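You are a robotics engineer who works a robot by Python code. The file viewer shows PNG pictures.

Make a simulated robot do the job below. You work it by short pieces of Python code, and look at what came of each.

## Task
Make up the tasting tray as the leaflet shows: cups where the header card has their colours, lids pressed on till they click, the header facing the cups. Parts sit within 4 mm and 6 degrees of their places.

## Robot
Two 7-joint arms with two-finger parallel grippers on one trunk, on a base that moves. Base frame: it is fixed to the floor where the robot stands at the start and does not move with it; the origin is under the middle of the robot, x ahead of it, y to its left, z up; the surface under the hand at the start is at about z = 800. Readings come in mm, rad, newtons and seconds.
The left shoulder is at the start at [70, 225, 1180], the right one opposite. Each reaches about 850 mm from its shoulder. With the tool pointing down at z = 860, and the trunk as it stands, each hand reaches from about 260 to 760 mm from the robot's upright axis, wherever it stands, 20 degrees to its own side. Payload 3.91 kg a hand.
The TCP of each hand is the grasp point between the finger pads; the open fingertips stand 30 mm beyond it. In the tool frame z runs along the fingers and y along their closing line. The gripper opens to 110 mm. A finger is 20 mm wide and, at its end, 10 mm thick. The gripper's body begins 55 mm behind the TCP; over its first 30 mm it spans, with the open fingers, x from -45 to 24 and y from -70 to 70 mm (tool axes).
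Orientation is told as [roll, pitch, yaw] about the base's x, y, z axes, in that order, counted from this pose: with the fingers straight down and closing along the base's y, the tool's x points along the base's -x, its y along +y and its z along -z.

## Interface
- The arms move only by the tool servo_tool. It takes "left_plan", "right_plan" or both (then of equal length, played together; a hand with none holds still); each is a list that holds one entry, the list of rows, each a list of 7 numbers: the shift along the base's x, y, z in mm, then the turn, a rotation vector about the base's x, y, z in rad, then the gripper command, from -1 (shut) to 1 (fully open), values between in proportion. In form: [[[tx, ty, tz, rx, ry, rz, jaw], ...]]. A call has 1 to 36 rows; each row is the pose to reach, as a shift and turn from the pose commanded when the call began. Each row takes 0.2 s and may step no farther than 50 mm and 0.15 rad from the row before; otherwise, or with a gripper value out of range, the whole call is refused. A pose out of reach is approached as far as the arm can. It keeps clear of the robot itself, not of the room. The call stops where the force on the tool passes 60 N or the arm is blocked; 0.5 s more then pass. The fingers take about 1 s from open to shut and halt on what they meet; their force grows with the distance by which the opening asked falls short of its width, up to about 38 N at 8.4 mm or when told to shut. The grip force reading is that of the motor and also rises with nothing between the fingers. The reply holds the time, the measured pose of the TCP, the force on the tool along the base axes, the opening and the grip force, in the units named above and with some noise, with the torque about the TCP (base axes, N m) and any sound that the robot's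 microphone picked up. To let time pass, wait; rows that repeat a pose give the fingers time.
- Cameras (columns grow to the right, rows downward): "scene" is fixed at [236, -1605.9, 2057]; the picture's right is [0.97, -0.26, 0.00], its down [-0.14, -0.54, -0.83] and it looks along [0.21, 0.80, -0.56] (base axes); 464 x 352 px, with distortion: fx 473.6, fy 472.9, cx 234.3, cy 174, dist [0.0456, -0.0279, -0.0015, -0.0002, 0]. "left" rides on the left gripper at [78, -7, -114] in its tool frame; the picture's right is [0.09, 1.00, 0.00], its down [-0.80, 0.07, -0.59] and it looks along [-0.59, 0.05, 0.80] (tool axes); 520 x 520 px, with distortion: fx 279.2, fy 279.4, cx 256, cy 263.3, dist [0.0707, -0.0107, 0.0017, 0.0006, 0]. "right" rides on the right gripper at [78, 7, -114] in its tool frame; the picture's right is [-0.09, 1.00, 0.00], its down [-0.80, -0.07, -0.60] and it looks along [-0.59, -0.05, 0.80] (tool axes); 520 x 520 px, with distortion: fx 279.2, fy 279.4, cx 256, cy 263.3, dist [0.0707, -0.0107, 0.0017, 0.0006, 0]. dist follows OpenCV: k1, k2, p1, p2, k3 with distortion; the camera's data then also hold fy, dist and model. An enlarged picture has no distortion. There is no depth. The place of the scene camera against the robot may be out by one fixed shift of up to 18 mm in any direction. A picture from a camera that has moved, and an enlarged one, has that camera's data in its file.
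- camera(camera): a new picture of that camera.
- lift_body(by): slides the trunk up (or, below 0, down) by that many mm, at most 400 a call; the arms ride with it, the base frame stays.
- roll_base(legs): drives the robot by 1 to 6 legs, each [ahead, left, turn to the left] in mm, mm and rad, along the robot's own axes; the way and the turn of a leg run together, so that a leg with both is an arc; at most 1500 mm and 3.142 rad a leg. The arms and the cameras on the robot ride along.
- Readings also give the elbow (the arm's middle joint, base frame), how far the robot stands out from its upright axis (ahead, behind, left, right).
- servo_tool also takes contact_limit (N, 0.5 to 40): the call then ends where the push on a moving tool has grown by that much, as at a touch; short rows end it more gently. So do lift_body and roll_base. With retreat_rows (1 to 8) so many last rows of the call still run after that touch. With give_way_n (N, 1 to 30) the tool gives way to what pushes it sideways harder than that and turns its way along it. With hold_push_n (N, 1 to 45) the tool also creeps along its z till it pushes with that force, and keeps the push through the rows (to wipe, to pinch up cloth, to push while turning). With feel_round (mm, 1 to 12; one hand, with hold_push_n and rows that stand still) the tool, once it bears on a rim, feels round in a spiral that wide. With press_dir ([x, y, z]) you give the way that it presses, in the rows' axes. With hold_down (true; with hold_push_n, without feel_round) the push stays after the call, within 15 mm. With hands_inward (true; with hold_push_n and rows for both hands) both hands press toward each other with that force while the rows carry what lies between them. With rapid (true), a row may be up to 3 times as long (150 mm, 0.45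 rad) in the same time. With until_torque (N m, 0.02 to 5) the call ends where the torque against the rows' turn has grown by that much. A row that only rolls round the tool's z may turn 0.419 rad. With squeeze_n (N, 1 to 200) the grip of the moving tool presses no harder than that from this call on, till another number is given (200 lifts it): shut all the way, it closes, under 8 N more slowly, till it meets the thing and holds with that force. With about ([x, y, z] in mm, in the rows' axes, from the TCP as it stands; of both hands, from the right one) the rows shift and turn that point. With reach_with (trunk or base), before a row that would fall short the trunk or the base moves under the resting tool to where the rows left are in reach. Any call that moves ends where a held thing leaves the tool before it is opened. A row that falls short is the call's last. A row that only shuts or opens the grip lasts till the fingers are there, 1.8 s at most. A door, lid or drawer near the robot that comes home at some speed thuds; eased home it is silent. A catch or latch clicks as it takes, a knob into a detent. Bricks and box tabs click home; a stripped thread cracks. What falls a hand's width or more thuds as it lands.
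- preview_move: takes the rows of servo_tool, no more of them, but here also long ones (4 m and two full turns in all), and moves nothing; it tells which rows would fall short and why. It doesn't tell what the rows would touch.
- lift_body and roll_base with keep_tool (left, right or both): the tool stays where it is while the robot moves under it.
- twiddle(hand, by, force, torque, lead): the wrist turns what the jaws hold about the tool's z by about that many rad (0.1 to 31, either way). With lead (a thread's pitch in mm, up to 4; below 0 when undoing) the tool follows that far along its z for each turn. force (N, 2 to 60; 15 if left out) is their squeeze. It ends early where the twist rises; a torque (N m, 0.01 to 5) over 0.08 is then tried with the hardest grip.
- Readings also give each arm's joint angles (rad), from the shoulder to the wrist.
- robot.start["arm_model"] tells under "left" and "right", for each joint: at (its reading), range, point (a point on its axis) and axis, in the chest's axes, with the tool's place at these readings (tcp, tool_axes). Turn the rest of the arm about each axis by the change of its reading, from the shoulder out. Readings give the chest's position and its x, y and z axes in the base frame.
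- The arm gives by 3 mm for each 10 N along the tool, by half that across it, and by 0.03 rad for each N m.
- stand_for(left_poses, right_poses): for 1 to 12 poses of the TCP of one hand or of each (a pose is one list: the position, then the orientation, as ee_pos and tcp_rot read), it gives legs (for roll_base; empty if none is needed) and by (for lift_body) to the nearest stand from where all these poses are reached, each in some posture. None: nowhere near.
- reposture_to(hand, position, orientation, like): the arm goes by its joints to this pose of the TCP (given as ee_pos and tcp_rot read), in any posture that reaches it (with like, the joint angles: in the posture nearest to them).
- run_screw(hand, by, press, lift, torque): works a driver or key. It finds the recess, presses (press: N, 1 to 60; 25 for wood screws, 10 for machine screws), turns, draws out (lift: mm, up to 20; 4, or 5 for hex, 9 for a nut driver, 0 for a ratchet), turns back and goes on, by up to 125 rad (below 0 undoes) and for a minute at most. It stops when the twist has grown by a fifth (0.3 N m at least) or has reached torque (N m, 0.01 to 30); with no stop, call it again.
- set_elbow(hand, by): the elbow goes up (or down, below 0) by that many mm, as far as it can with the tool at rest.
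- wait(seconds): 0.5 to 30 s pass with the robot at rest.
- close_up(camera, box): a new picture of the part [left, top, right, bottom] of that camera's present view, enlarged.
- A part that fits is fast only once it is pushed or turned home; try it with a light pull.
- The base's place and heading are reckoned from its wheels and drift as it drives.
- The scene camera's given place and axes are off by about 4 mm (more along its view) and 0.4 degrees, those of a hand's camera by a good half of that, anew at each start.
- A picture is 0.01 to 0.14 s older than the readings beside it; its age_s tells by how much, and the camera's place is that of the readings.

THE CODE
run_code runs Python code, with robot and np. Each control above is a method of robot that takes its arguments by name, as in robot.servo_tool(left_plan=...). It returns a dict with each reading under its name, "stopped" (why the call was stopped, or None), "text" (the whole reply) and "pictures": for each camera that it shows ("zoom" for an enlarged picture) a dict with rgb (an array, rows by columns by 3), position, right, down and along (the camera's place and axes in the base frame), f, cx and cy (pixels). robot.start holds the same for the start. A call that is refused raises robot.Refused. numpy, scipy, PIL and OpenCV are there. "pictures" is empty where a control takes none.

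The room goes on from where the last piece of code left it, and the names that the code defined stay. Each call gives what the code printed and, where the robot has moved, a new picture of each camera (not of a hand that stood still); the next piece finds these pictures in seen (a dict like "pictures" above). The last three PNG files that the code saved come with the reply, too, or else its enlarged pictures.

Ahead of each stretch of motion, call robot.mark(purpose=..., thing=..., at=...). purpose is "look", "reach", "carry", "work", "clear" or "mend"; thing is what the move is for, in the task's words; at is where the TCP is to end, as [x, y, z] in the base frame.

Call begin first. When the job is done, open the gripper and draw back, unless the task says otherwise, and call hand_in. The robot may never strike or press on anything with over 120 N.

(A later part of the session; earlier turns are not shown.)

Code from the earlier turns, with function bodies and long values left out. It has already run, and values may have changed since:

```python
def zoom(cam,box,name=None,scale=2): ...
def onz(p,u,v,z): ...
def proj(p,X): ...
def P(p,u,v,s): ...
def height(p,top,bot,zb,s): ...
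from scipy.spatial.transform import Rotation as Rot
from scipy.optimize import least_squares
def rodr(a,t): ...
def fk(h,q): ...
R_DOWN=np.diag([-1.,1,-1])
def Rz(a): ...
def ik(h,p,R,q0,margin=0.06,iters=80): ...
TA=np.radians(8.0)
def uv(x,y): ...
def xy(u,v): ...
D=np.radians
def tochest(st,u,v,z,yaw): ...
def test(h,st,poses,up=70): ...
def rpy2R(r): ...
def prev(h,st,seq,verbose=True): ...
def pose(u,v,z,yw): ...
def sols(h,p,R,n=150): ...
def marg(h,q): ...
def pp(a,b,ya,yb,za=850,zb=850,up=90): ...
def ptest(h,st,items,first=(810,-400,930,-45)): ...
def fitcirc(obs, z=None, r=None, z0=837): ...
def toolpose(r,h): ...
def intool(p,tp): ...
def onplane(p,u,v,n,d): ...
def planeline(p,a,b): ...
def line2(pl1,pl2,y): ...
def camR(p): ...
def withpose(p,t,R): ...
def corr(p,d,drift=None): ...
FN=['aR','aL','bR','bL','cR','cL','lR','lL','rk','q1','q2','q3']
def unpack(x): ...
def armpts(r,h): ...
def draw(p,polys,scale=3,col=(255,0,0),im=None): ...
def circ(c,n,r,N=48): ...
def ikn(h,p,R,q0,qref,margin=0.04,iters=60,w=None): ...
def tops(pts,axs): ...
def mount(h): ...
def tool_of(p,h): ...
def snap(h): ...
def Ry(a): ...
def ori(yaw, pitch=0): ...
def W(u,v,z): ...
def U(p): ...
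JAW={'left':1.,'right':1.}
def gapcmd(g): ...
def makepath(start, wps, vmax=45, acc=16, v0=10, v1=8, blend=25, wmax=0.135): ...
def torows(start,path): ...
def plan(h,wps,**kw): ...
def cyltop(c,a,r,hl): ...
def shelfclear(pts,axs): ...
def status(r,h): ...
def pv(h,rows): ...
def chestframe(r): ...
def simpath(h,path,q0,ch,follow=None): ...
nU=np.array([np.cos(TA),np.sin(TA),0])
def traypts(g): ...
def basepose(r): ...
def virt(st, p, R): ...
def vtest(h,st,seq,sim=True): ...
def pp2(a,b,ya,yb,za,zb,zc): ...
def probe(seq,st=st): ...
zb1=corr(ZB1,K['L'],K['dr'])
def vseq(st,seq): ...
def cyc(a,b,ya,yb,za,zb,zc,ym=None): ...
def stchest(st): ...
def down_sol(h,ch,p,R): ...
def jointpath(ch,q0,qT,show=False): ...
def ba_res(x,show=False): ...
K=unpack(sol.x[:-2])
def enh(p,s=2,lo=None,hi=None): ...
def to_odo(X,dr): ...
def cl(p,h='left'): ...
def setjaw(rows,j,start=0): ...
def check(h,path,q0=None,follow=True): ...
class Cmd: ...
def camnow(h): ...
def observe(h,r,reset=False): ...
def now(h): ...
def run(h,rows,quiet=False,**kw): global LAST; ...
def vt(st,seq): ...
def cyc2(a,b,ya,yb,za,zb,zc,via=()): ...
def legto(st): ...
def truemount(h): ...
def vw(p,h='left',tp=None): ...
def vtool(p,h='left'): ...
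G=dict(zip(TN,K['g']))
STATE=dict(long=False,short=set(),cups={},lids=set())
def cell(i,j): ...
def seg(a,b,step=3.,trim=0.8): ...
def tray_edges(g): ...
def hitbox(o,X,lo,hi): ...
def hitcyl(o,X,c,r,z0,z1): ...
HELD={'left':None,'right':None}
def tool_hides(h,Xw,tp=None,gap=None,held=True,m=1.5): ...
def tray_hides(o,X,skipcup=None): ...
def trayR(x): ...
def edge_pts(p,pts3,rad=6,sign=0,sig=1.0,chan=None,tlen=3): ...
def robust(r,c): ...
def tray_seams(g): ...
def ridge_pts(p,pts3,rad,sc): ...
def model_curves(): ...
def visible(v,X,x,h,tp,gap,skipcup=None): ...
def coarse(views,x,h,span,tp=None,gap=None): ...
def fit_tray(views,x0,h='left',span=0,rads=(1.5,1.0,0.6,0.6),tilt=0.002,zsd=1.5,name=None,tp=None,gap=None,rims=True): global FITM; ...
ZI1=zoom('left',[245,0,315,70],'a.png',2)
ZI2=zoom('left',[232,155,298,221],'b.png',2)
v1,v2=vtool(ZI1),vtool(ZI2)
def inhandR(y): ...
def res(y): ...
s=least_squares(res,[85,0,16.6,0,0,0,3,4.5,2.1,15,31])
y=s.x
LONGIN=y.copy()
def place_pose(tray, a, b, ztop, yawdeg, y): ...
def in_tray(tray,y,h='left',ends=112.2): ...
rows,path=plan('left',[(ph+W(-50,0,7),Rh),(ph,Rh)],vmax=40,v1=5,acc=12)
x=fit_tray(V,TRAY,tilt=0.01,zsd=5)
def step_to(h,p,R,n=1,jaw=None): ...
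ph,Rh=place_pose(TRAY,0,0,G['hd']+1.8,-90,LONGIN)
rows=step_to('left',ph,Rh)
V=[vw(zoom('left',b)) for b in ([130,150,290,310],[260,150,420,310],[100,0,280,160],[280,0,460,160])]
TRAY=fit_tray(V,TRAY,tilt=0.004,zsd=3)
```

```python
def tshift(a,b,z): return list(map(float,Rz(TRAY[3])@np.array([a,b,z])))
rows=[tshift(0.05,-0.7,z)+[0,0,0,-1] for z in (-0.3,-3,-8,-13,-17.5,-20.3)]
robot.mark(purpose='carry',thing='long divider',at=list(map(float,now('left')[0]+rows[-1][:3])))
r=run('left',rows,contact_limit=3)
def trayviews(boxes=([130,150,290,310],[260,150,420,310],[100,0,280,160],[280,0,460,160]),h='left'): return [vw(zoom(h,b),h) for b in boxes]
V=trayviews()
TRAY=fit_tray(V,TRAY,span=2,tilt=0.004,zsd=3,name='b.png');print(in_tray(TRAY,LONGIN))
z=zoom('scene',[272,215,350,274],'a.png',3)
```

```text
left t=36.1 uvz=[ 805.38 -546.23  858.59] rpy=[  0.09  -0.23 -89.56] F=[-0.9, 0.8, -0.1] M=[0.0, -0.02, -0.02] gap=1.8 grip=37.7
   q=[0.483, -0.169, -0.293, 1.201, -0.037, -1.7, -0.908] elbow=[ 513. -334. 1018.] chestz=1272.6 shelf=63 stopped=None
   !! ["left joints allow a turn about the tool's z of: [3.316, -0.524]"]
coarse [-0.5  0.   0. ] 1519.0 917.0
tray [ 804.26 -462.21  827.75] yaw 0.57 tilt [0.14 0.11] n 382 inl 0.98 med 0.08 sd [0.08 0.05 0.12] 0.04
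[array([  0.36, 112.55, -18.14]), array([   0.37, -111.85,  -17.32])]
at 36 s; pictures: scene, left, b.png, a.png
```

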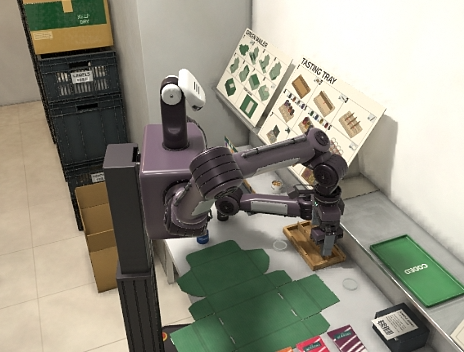

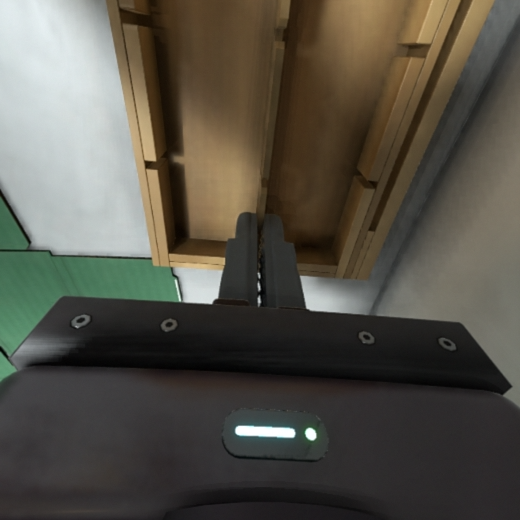

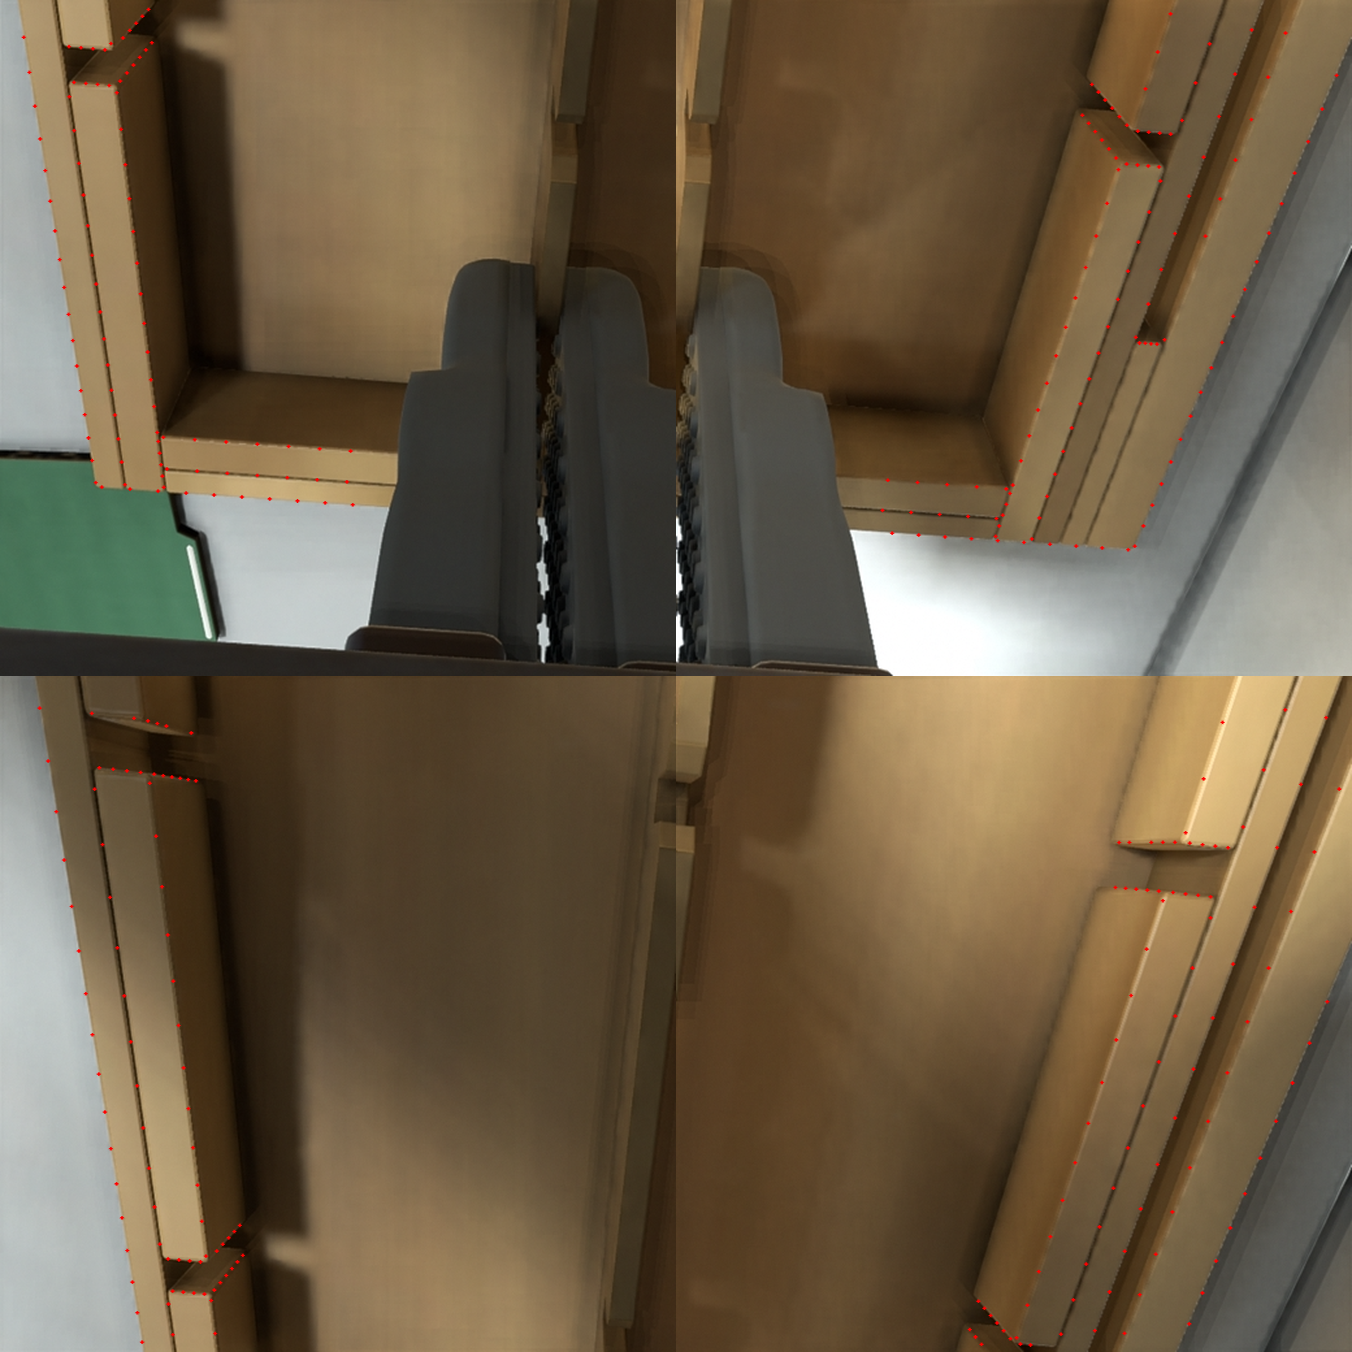

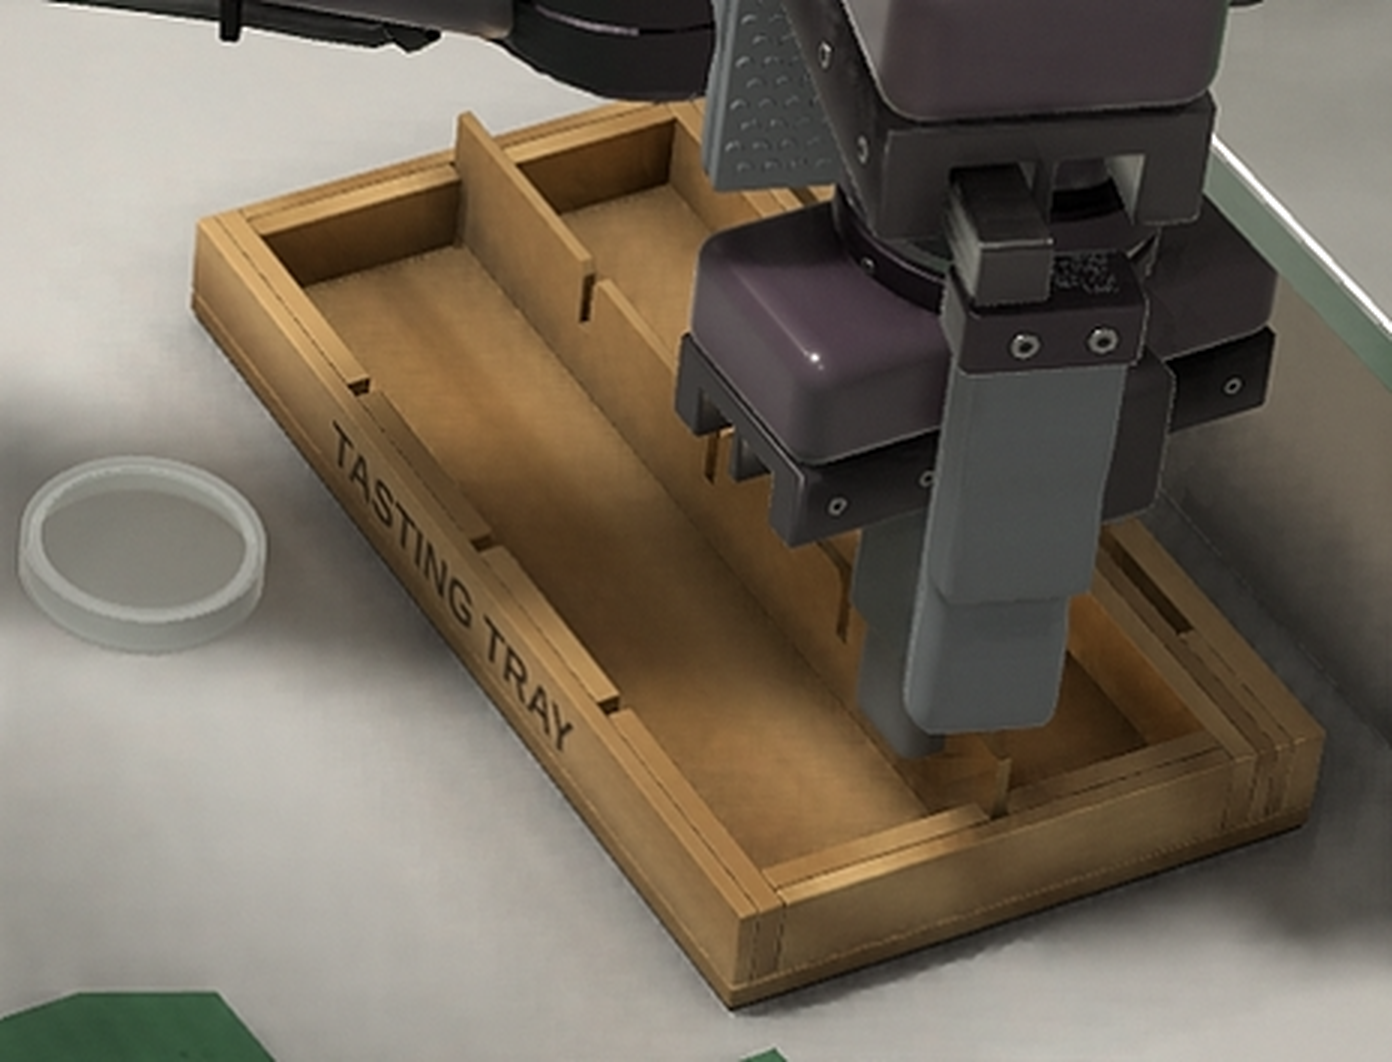

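```python
rows=[tshift(-0.2,-0.3,z)+[0,0,0,-1] for z in (-1.2,-2.4,-3.4,-4.2)]
robot.mark(purpose='work',thing='long divider',at=list(map(float,now('left')[0]+rows[-1][:3])))
r=run('left',rows,contact_limit=3)
V=trayviews()
TRAY=fit_tray(V,TRAY,span=2,tilt=0.004,zsd=3);print(in_tray(TRAY,LONGIN))
ZI1b=zoom('left',[245,0,315,70],'a.png',2)
```

```text
left t=37.6 uvz=[ 806.53 -546.66  856.93] rpy=[  0.1   -0.15 -89.51] F=[0.2, 0.6, -0.1] M=[-0.04, -0.02, 0.0] gap=1.8 grip=37.4
   q=[0.487, -0.169, -0.297, 1.189, -0.037, -1.695, -0.904] elbow=[ 515. -334. 1020.] chestz=1272.5 shelf=64 stopped=stopped in row 4 (left hand): the force on the tool changed by as much as was asked; the commanded pose now lies on the row's line, as far along as the tool got
   !! ["left joints allow a turn about the tool's z of: [3.491, -0.524]", "stopped in row 4 (left hand): the force on the tool changed by as much as was asked; the commanded pose now lies on the row's line, as far along as the tool got"]
coarse [1.  0.5 0. ] 1554.0 904.0
tray [ 805.16 -461.92  828.37] yaw 0.58 tilt [0.08 0.07] n 380 inl 0.97 med 0.08 sd [0.08 0.05 0.11] 0.04
[array([  0.47, 111.92, -20.02]), array([   0.63, -112.48,  -19.77])]
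at 38 s; pictures: scene, a.png
```

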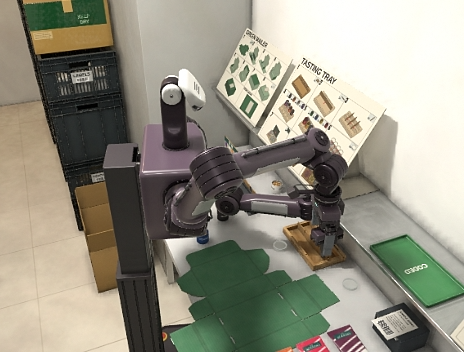

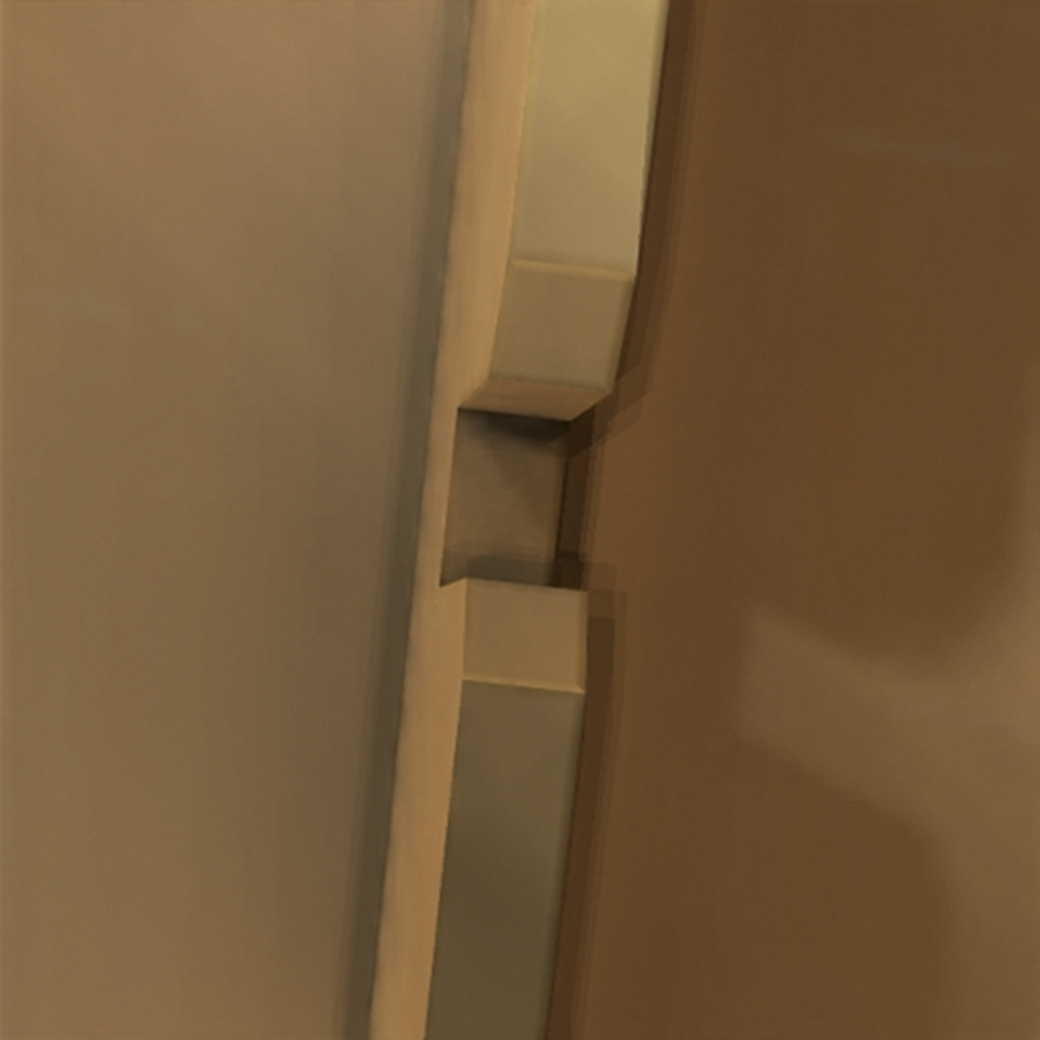

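```python
G.update(Hf=20.,hd=31.8);STATE['long']=True;HELD['left']=None
nV=np.array([-np.sin(TA),np.cos(TA),0]);vb=U(onplane(*P(zb1,200,160,2),nU,914))[1]
print('bracket edge',[U(onplane(*P(zb1,u,v,2),nV,vb)) for u,v in ((200,160),(150,160),(0,212))])
TRAYW=np.r_[K['tp'][:3],K['tp'][3]]
def w2o(X,tr=None):
    tr=TRAY if tr is None else tr
    return Rz(tr[3]-TRAYW[3])@(np.array(X,float)-TRAYW[:3])+tr[:3]
TRAY_L=np.r_[W(804.8,-461.8,828.4),TA+D(0.55),0,0]
F=dict(zip(FN,K['F']))
def divpose(a,b,off=17,depth=13.5):
    A_,B_=w2o(F[a],TRAY_L),w2o(F[b],TRAY_L);d=(B_-A_);d[2]=0;d/=np.linalg.norm(d);n=np.array([d[1],-d[0],0])
    c=(A_+B_)/2-1.5*n-off*d;c[2]=(A_[2]+B_[2])/2+30-depth
    return c,Rz(np.arctan2(n[1],n[0])-np.pi/2)@R_DOWN
pg,Rg=divpose('cR','cL');print(U(pg))
def release_rows(gap,n=1): return [[0,0,0,0,0,0,gapcmd(gap)] for _ in range(n)]
p0,R0_=now('left')
rows,path=plan('left',[(p0+[0,0,24],R0_),(W(740,-430,884),Rg),(W(685,-290,884),Rg),(W(690,-190,882),Rg),(pg+[0,0,24],Rg),(pg,Rg)],blend=14,v1=6,acc=14)
setjaw(rows,gapcmd(18));check('left',path)
if pv('left',rows):
    robot.mark(purpose='clear',thing='long divider',at=list(map(float,p0+[0,0,24])))
    r=run('left',release_rows(18),quiet=True)
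    robot.mark(purpose='reach',thing='short divider',at=list(map(float,pg)))
    r=run('left',rows)
    ZG=zoom('left',[170,0,370,330],'a.png',2.5)
    z=zoom('scene',[272,215,350,274],'b.png',2)
```

```text
bracket edge [array([  914.  , -1008.89,  1070.72]), array([  900.22, -1008.89,  1070.95]), array([  862.53, -1008.89,  1087.13])]
[ 729.96 -143.24  852.45]
sim ok True J6 -1.91 -1.71 J5 -0.13 -0.04 shelf 43 end q [-0.01 -0.04  0.59  1.85 -0.13 -1.82 -1.74]
15 rows: every row is in reach
left t=42.3 uvz=[ 729.63 -143.14  852.97] rpy=[ -0.11   0.04 -89.42] F=[0.2, 0.8, 0.1] M=[0.01, -0.02, -0.01] gap=18.0 grip=0.0
   q=[-0.007, -0.058, 0.602, 1.868, -0.166, -1.833, -1.726] elbow=[ 392. -245.  970.] chestz=1272.7 shelf=74 stopped=None
   !! ["left joints allow a turn about the tool's z of: [1.745, -1.222]"]
at 42 s; pictures: scene, left, a.png, b.png
```

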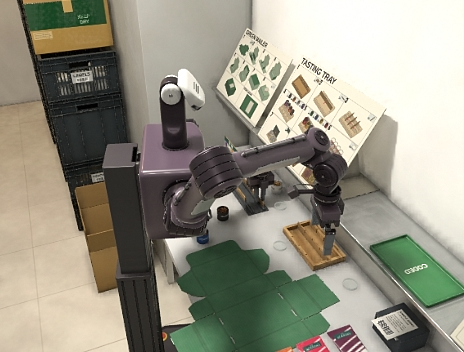

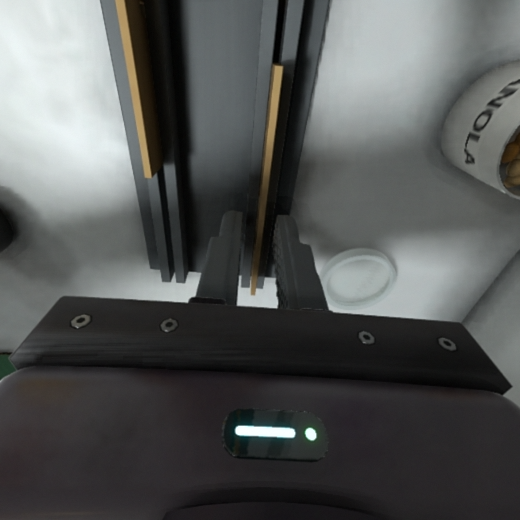

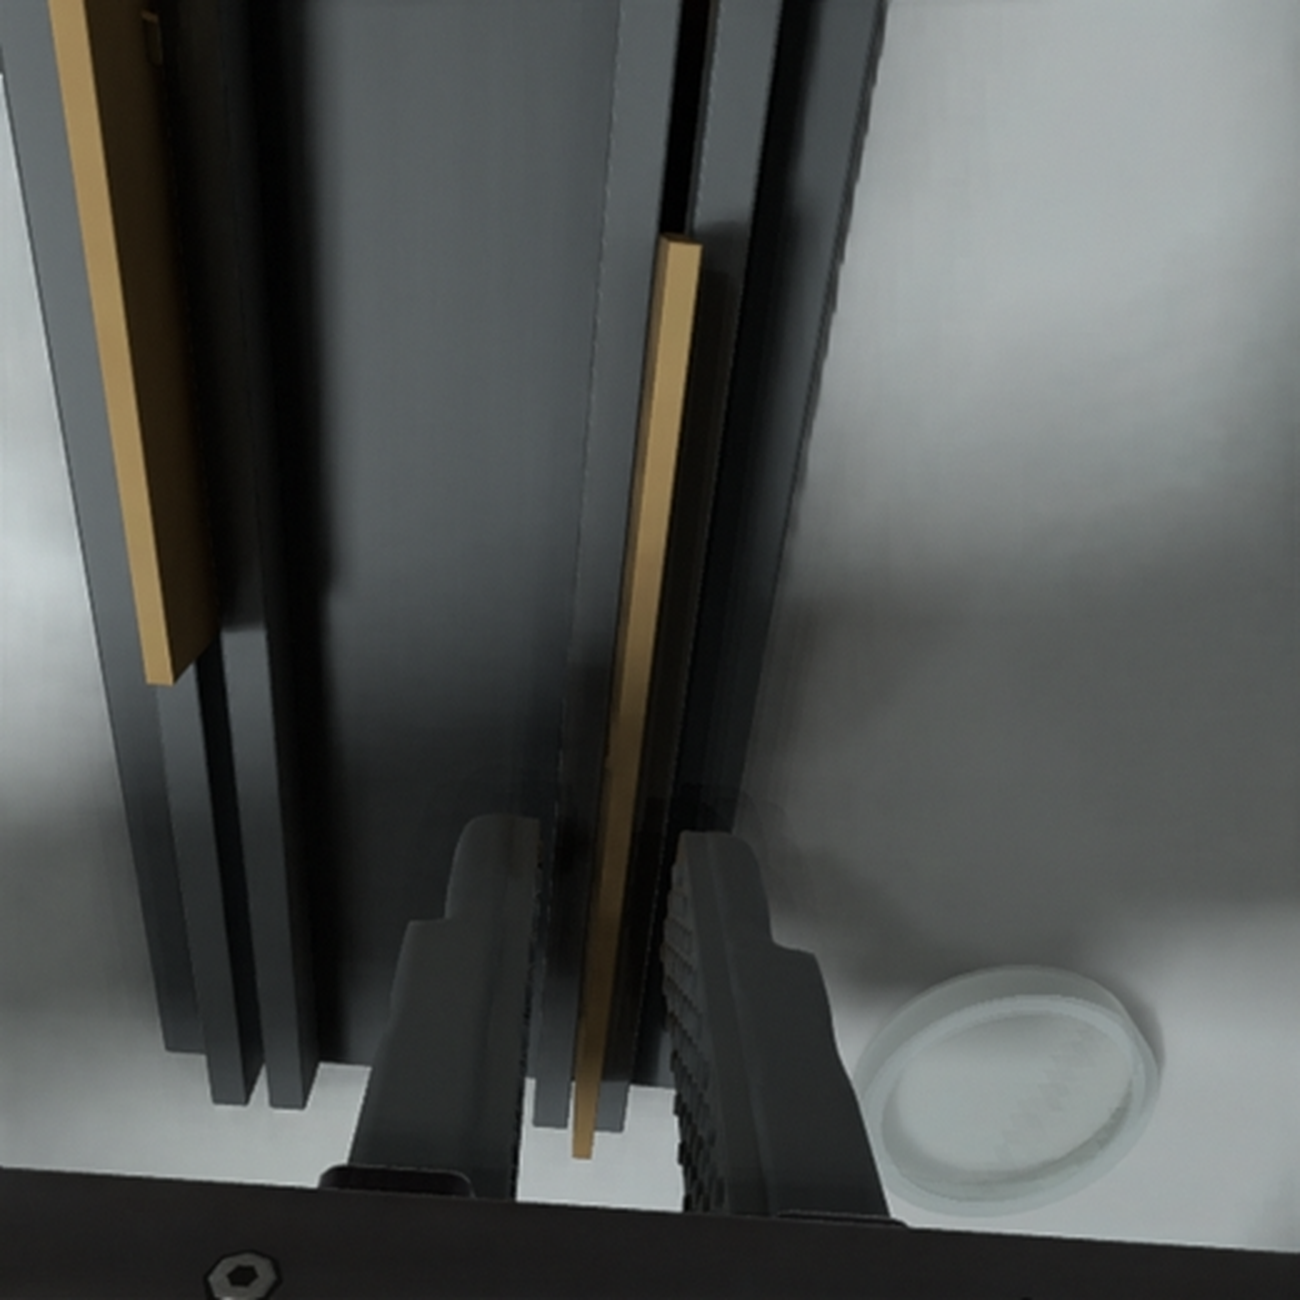

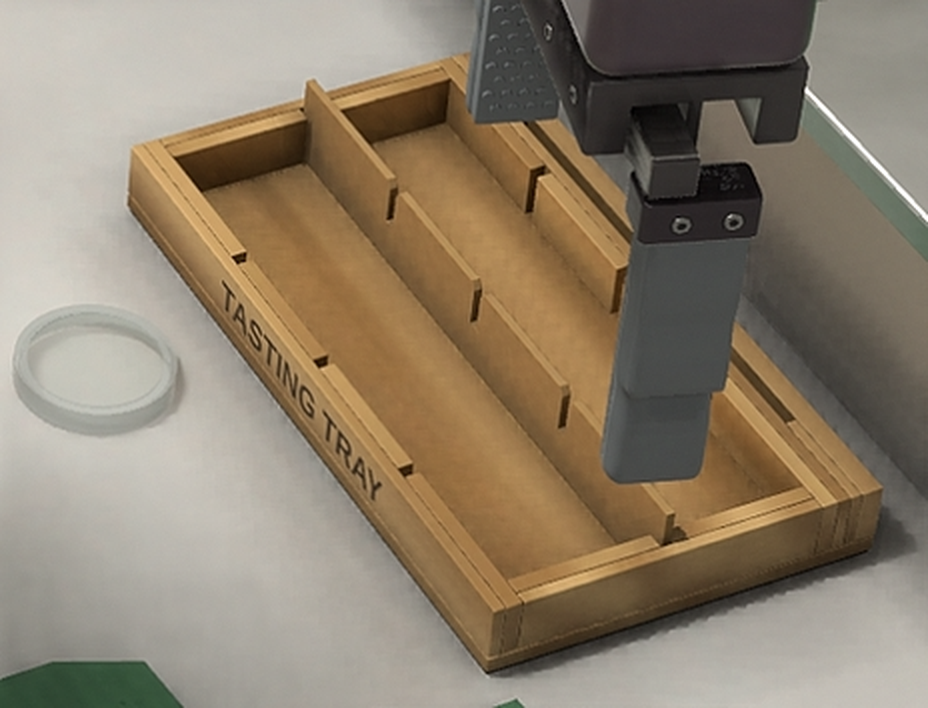

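```python
def short_meas(Z,far,near,s=2.5,L=116.9):
    v=vtool(Z)
    def ends(z): return np.mean([onz(*P(v,*q,s),z) for q in far],0),np.mean([onz(*P(v,*q,s),z) for q in near],0)
    from scipy.optimize import brentq
    z=brentq(lambda z:np.linalg.norm(np.subtract(*ends(z)))-L,5,30);a,b=ends(z)
    print('top z %.2f'%z,'far',a,'near',b,'yaw %.4f'%np.arctan2(a[1]-b[1],a[0]-b[0]));return z,a,b
z,a,b=short_meas(ZG,[(667,241),(702,244)],[(573,1158),(592,1159)])
def grip_rows(dy,dyaw=0,dx=0,dz=0,mid=8):
    t,R=now('left');d=R@np.array([dx,dy,dz]);w=R@np.array([0,0,dyaw])
    return [[*map(float,d),*map(float,w),gapcmd(mid)],[*map(float,d),*map(float,w),-1]]
def short_carry(k,z,a,b):
    y0=b[1]+(a[1]-b[1])*(0-b[0])/(a[0]-b[0])
    yin=np.array([a[0]-116.9/2,-0.16,z,0,0,0])
    ph,Rh=place_pose(TRAY_L,0,k*G['p'],G['hd']+11.8+3,-180,yin)
    return y0+0.17,yin,ph,Rh
dy,SIN,ph,Rh=short_carry(-1,z,a,b);print(dy,SIN,U(ph))
r=run('left',grip_rows(dy),quiet=True);print(r['left_finger_gap'],r['left_grip_force'],r['left_force'])
HELD['left']=('box',(SIN[0]-59,-1.5,z),(SIN[0]+59,1.5,z+32))
p0,R0_=now('left')
rows,path=plan('left',[(p0+[0,0,30],R0_),(W(695,-200,893),ori(-110)),(W(690,-300,894),ori(-140)),(ph+W(-35,30,3),ori(-177)),(ph,Rh)],blend=14,v0=8,v1=5,acc=13)
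check('left',path)
if pv('left',rows) and r['left_finger_gap']>1:
    robot.mark(purpose='carry',thing='short divider',at=list(map(float,ph-[0,0,34])))
    r=run('left',rows)
```

```text
top z 17.96 far [75.86 -0.02 17.96] near [-41.04   0.5   17.96] yaw -0.0044
0.49016695470027327 [17.41 -0.16 17.96  0.    0.    0.  ] [ 787.91 -516.05  892.96]
2.4 37.6 [0.3, -0.2, 2.4]
sim ok True J6 -1.97 -1.85 J5 -0.56 -0.16 shelf 32 end q [ 0.43 -0.21 -0.11  1.36 -0.55 -1.85 -2.13]
17 rows: every row is in reach
left t=48.5 uvz=[ 787.86 -515.9   892.69] rpy=[  -0.01   -0.01 -179.47] F=[0.5, 0.2, -0.1] M=[0.01, 0.01, 0.02] gap=1.9 grip=38.8
   q=[0.393, -0.155, -0.225, 1.421, -0.199, -1.841, -2.393] elbow=[ 494. -323. 1006.] chestz=1271.4 shelf=34 stopped=None
   !! ["left joints allow a turn about the tool's z of: [0.0, -2.094]"]
at 49 s; pictures: scene, left
```

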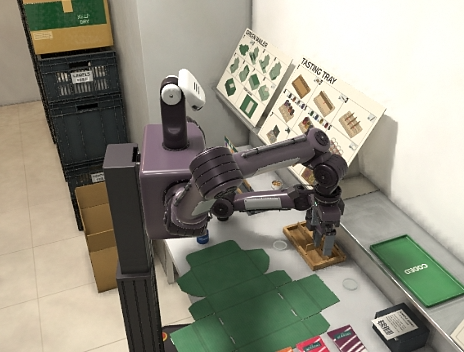

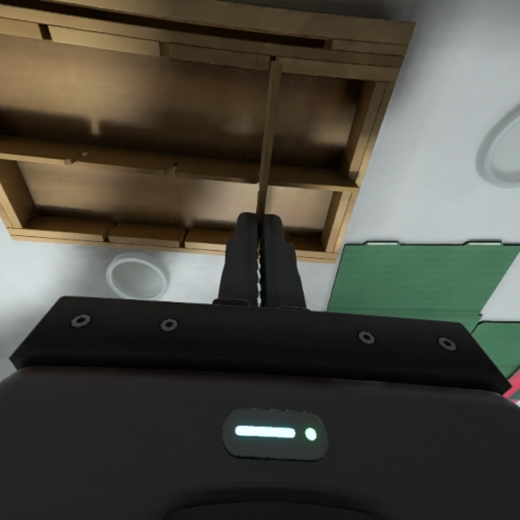

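```python
BOXS=([0,0,170,170],[130,10,290,170],[260,10,420,170],[100,130,240,270],[250,140,380,270],[0,130,140,270])
V=trayviews(BOXS)
TRAY=fit_tray(V,TRAY_L,span=3,tilt=0.004,zsd=3,name='a.png')
ZI=zoom('left',[240,30,310,100],'b.png',2);ZI2=zoom('left',[225,140,305,220],'c.png',2)
```

```text
coarse [ 1.  -0.5  0. ] 2102.0 1000.0
tray [ 805.96 -462.38  828.93] yaw 0.74 tilt [-0.03 -0.01] n 508 inl 0.89 med 0.08 sd [0.03 0.05 0.08] 0.02
at 49 s; pictures: b.png, c.png
```

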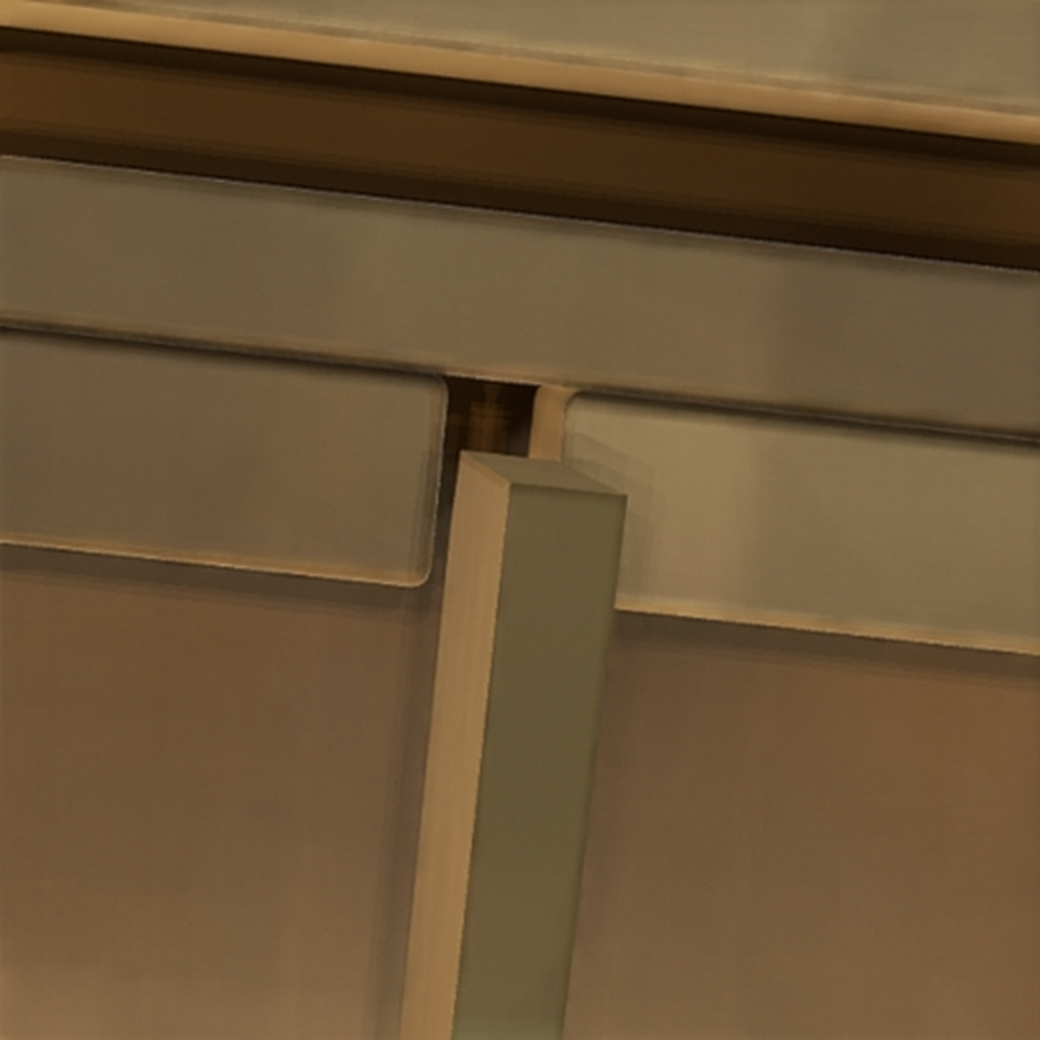

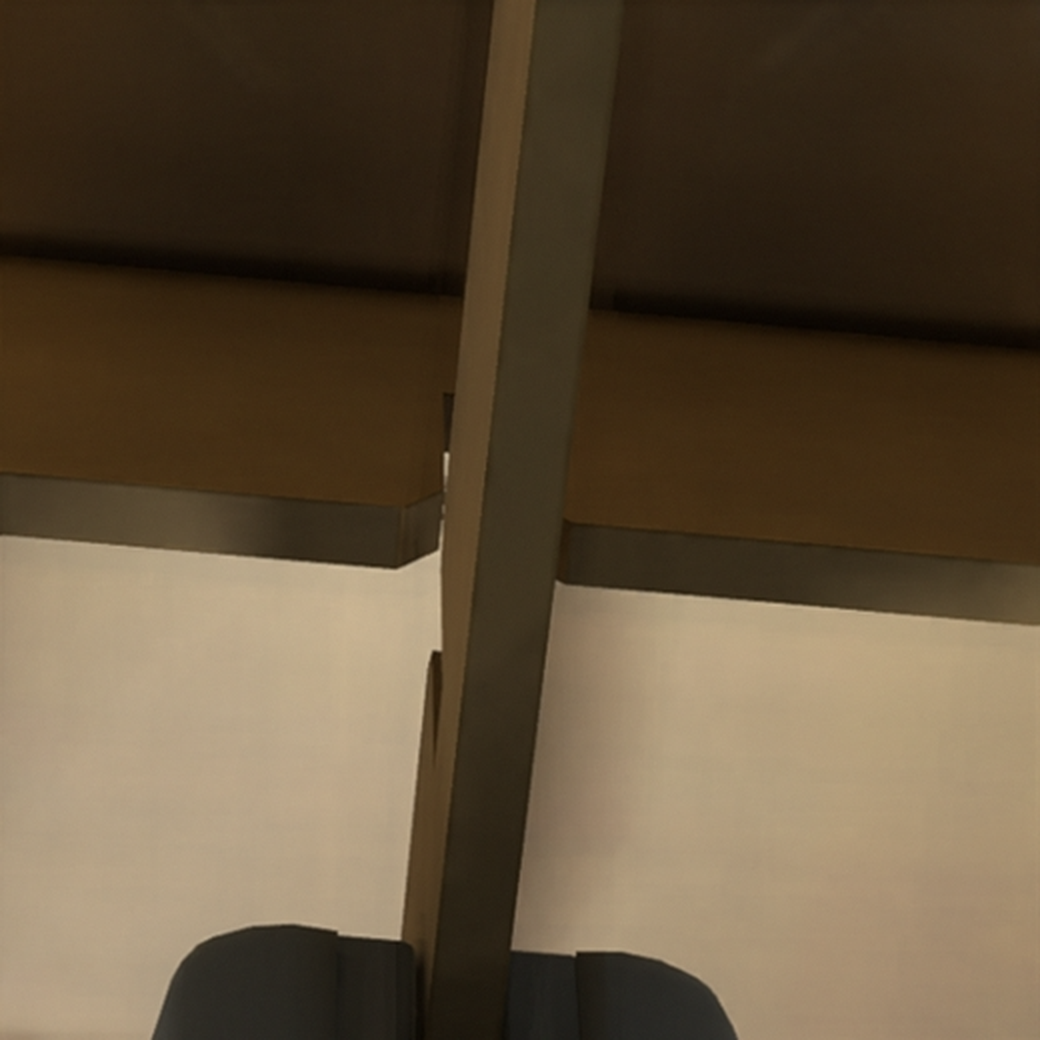

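```python
LS=116.9
def short_inhand(Za,Zb,pts,lines,y0):
    va,vb=vtool(Za),vtool(Zb);h=2.94/2;hd=G['hd']
    def res(y):
        R=inhandR(y);o=[]
        def pr(v,X): return (proj(v,np.atleast_2d(X)@R.T+y[:3])+.5)*2-.5
        for X,q in zip(((LS/2,-h,0),(LS/2,h,0),(LS/2,-h,hd)),pts): o+=list((pr(va,X)[0]-q)/2)
        for vi,(yy,zz),qs in lines:
            v=(va,vb)[vi];a,b=pr(v,[(50,yy*h,zz*hd),(0,yy*h,zz*hd)]);n=np.array([b[1]-a[1],a[0]-b[0]]);n/=np.linalg.norm(n)
            o+=[(np.array(q)-a)@n/1.5 for q in qs]
        return np.r_[o,y[4]/0.006,y[3]/0.005,(y[2]-y0[2])/0.3]
    s=least_squares(res,y0,x_scale=[1,1,1,.01,.01,.01]);print('in hand',s.x[:3],s.x[3:]*1000,'res',np.abs(s.fun).max().round(1));return s.x
SIN=short_inhand(ZI,ZI2,[(511,484),(627,494),(461,450)],[(0,(1,0),[(563,1040)]),(0,(-1,0),[(452,1040)]),(0,(-1,1),[(402,1040)]),(1,(1,0),[(626,0),(510,950)]),(1,(-1,0),[(538,0),(437,950)]),(1,(-1,1),[(494,0),(402,940)])],SIN)
def to_tray(X,tr=None):
    tr=TRAY if tr is None else tr;return trayR(tr).T@(X-tr[:3])
v=vw(ZI2);print('long notch',[to_tray(onz(*P(v,*q,2),TRAY[2]+11.8)) for q in ((402,507),(398,569),(568,518),(562,583))])
print(in_tray(TRAY,SIN,ends=LS/2))
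```

```text
in hand [18.01 -0.04 17.97] [ 0.23 -1.92 -1.33] res 1.3
long notch [array([  1.81, -49.97,  11.77]), array([ -1.12, -50.04,  11.77]), array([  1.98, -57.6 ,  11.77]), array([ -1.11, -57.68,  11.77])]
[array([ 57.6 , -53.44,  13.82]), array([-59.3 , -53.17,  14.07])]
at 49 s; pictures: none, as the robot has not moved
```

```python
def lower_rows(da,db,total,dyaw=0.,first=-1.0,step=5.,jaw=-1,last=(2.5,1.2)):
    zs=[first];z=first
    end=-total+sum(last)
    n=max(1,int(np.ceil((z-end)/step)));zs+=list(np.linspace(z,end,n+1)[1:])
    for l in last: zs.append(zs[-1]-l)
    return [tshift(da,db,z)+[0,0,float(dyaw),jaw] for z in zs]
rows=lower_rows(1.15,-0.55,35.2)
robot.mark(purpose='carry',thing='short divider',at=list(map(float,now('left')[0]+rows[-1][:3])))
r=run('left',rows,contact_limit=4)
V=trayviews(BOXS);TRAY=fit_tray(V,TRAY,span=2,tilt=0.004,zsd=3);print(in_tray(TRAY,SIN,ends=LS/2))
ZI=zoom('left',[240,30,310,100],'b.png',1.5);z=zoom('scene',[272,215,350,274],'a.png',2)
```

```text
left t=50.2 uvz=[ 788.46 -517.29  877.8 ] rpy=[  -0.05   -0.07 -179.61] F=[0.1, 0.8, 0.5] M=[0.01, 0.04, 0.02] gap=1.9 grip=38.0
   q=[0.393, -0.15, -0.23, 1.384, -0.204, -1.803, -2.384] elbow=[ 493. -321. 1005.] chestz=1271.4 shelf=49 stopped=stopped in row 6 (left hand): the force on the tool changed by as much as was asked; the commanded pose now lies on the row's line, as far along as the tool got
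   !! ["left joints allow a turn about the tool's z of: [0.0, -2.269]", "stopped in row 6 (left hand): the force on the tool changed by as much as was asked; the commanded pose now lies on the row's line, as far along as the tool got"]
coarse [-1.  -0.5  0. ] 1806.0 1063.0
tray [ 804.7  -462.5   827.93] yaw 0.60 tilt [0.02 0.03] n 482 inl 0.83 med 0.09 sd [0.04 0.05 0.09] 0.03
[array([ 59.52, -54.73,  -0.05]), array([-57.38, -54.47,   0.27])]
at 50 s; pictures: scene, left, b.png, a.png
```

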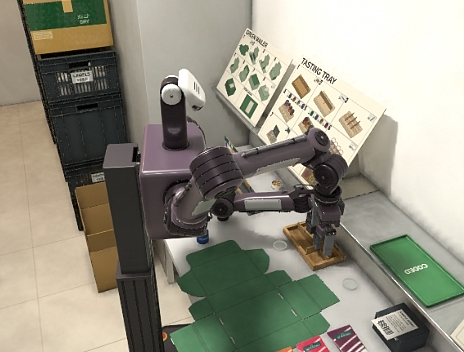

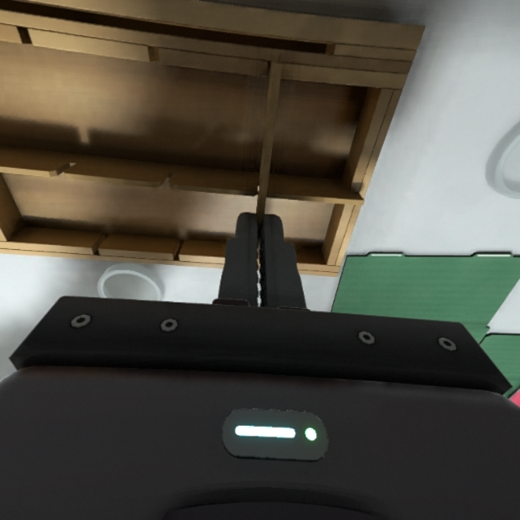

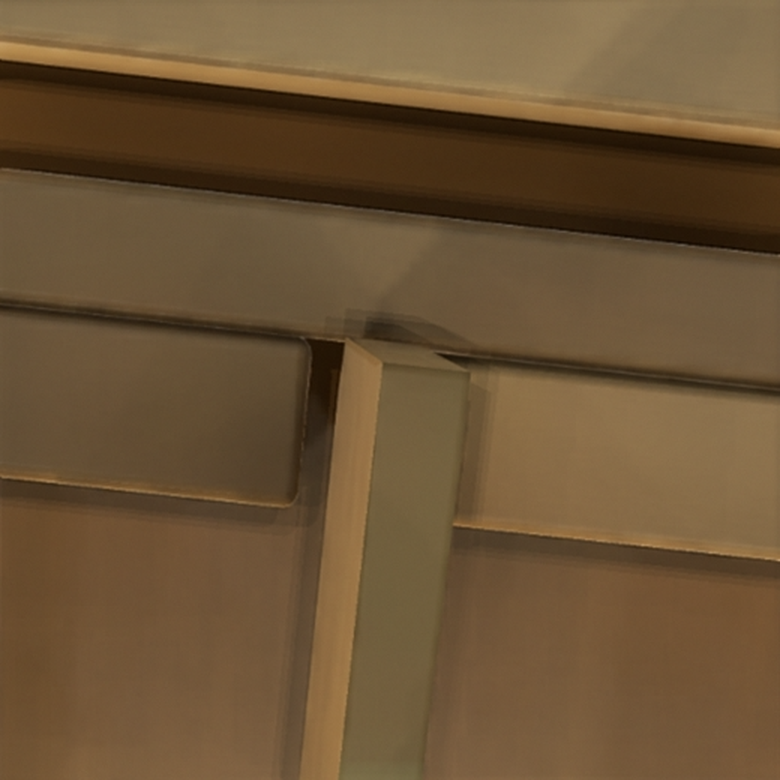

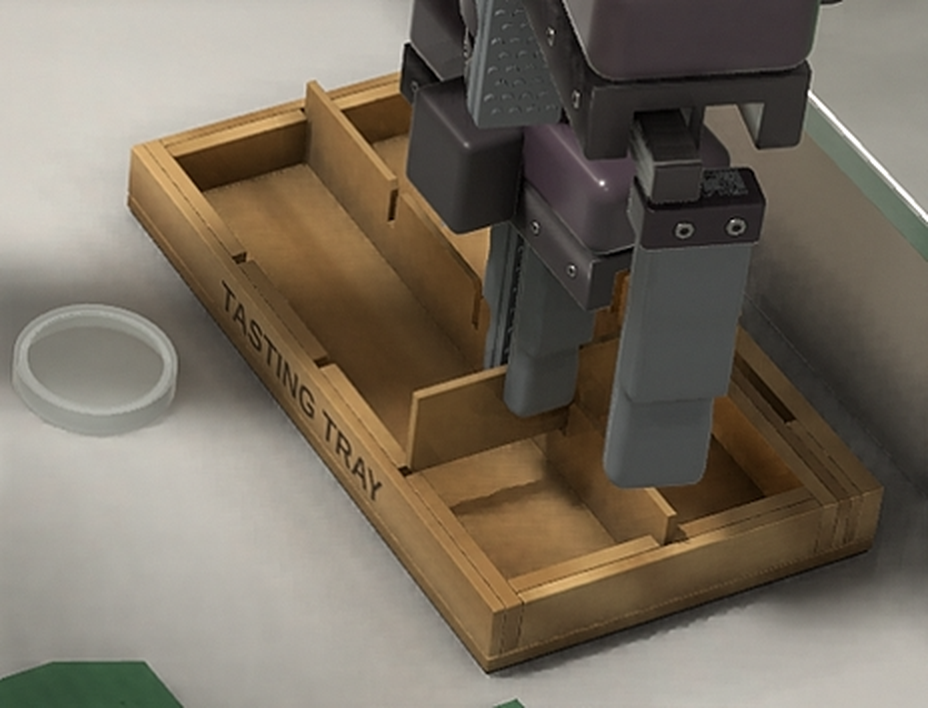

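```python
rows=[tshift(-0.9,0.75,0.3)+[0,0,0,-1]]+lower_rows(-0.9,0.75,21.5,first=-1.5)
robot.mark(purpose='mend',thing='short divider',at=list(map(float,now('left')[0]+rows[-1][:3])))
r=run('left',rows,contact_limit=4)
V=trayviews(BOXS);TRAY=fit_tray(V,TRAY,span=2,tilt=0.004,zsd=3);print(in_tray(TRAY,SIN,ends=LS/2))
ZI=zoom('left',[240,30,310,100],'b.png',1.5);z=zoom('scene',[272,215,350,274],'a.png',2)
```

```text
left t=52.1 uvz=[ 787.25 -515.92  857.1 ] rpy=[  -0.06   -0.04 -179.59] F=[0.2, 0.4, 2.9] M=[0.03, 0.03, -0.02] gap=1.9 grip=38.4
   q=[0.379, -0.138, -0.237, 1.349, -0.209, -1.752, -2.375] elbow=[ 491. -317. 1002.] chestz=1271.5 shelf=67 stopped=None
   !! ["left joints allow a turn about the tool's z of: [0.524, -2.443]"]
coarse [0.5 0.5 0. ] 1075.0 541.0
tray [ 805.31 -461.84  827.32] yaw 0.45 tilt [ 0.1  -0.09] n 258 inl 0.84 med 0.11 sd [0.04 0.07 0.11] 0.04
[array([ 57.84, -53.84, -20.18]), array([-59.06, -53.91, -19.66])]
at 52 s; pictures: scene, left, b.png, a.png
```

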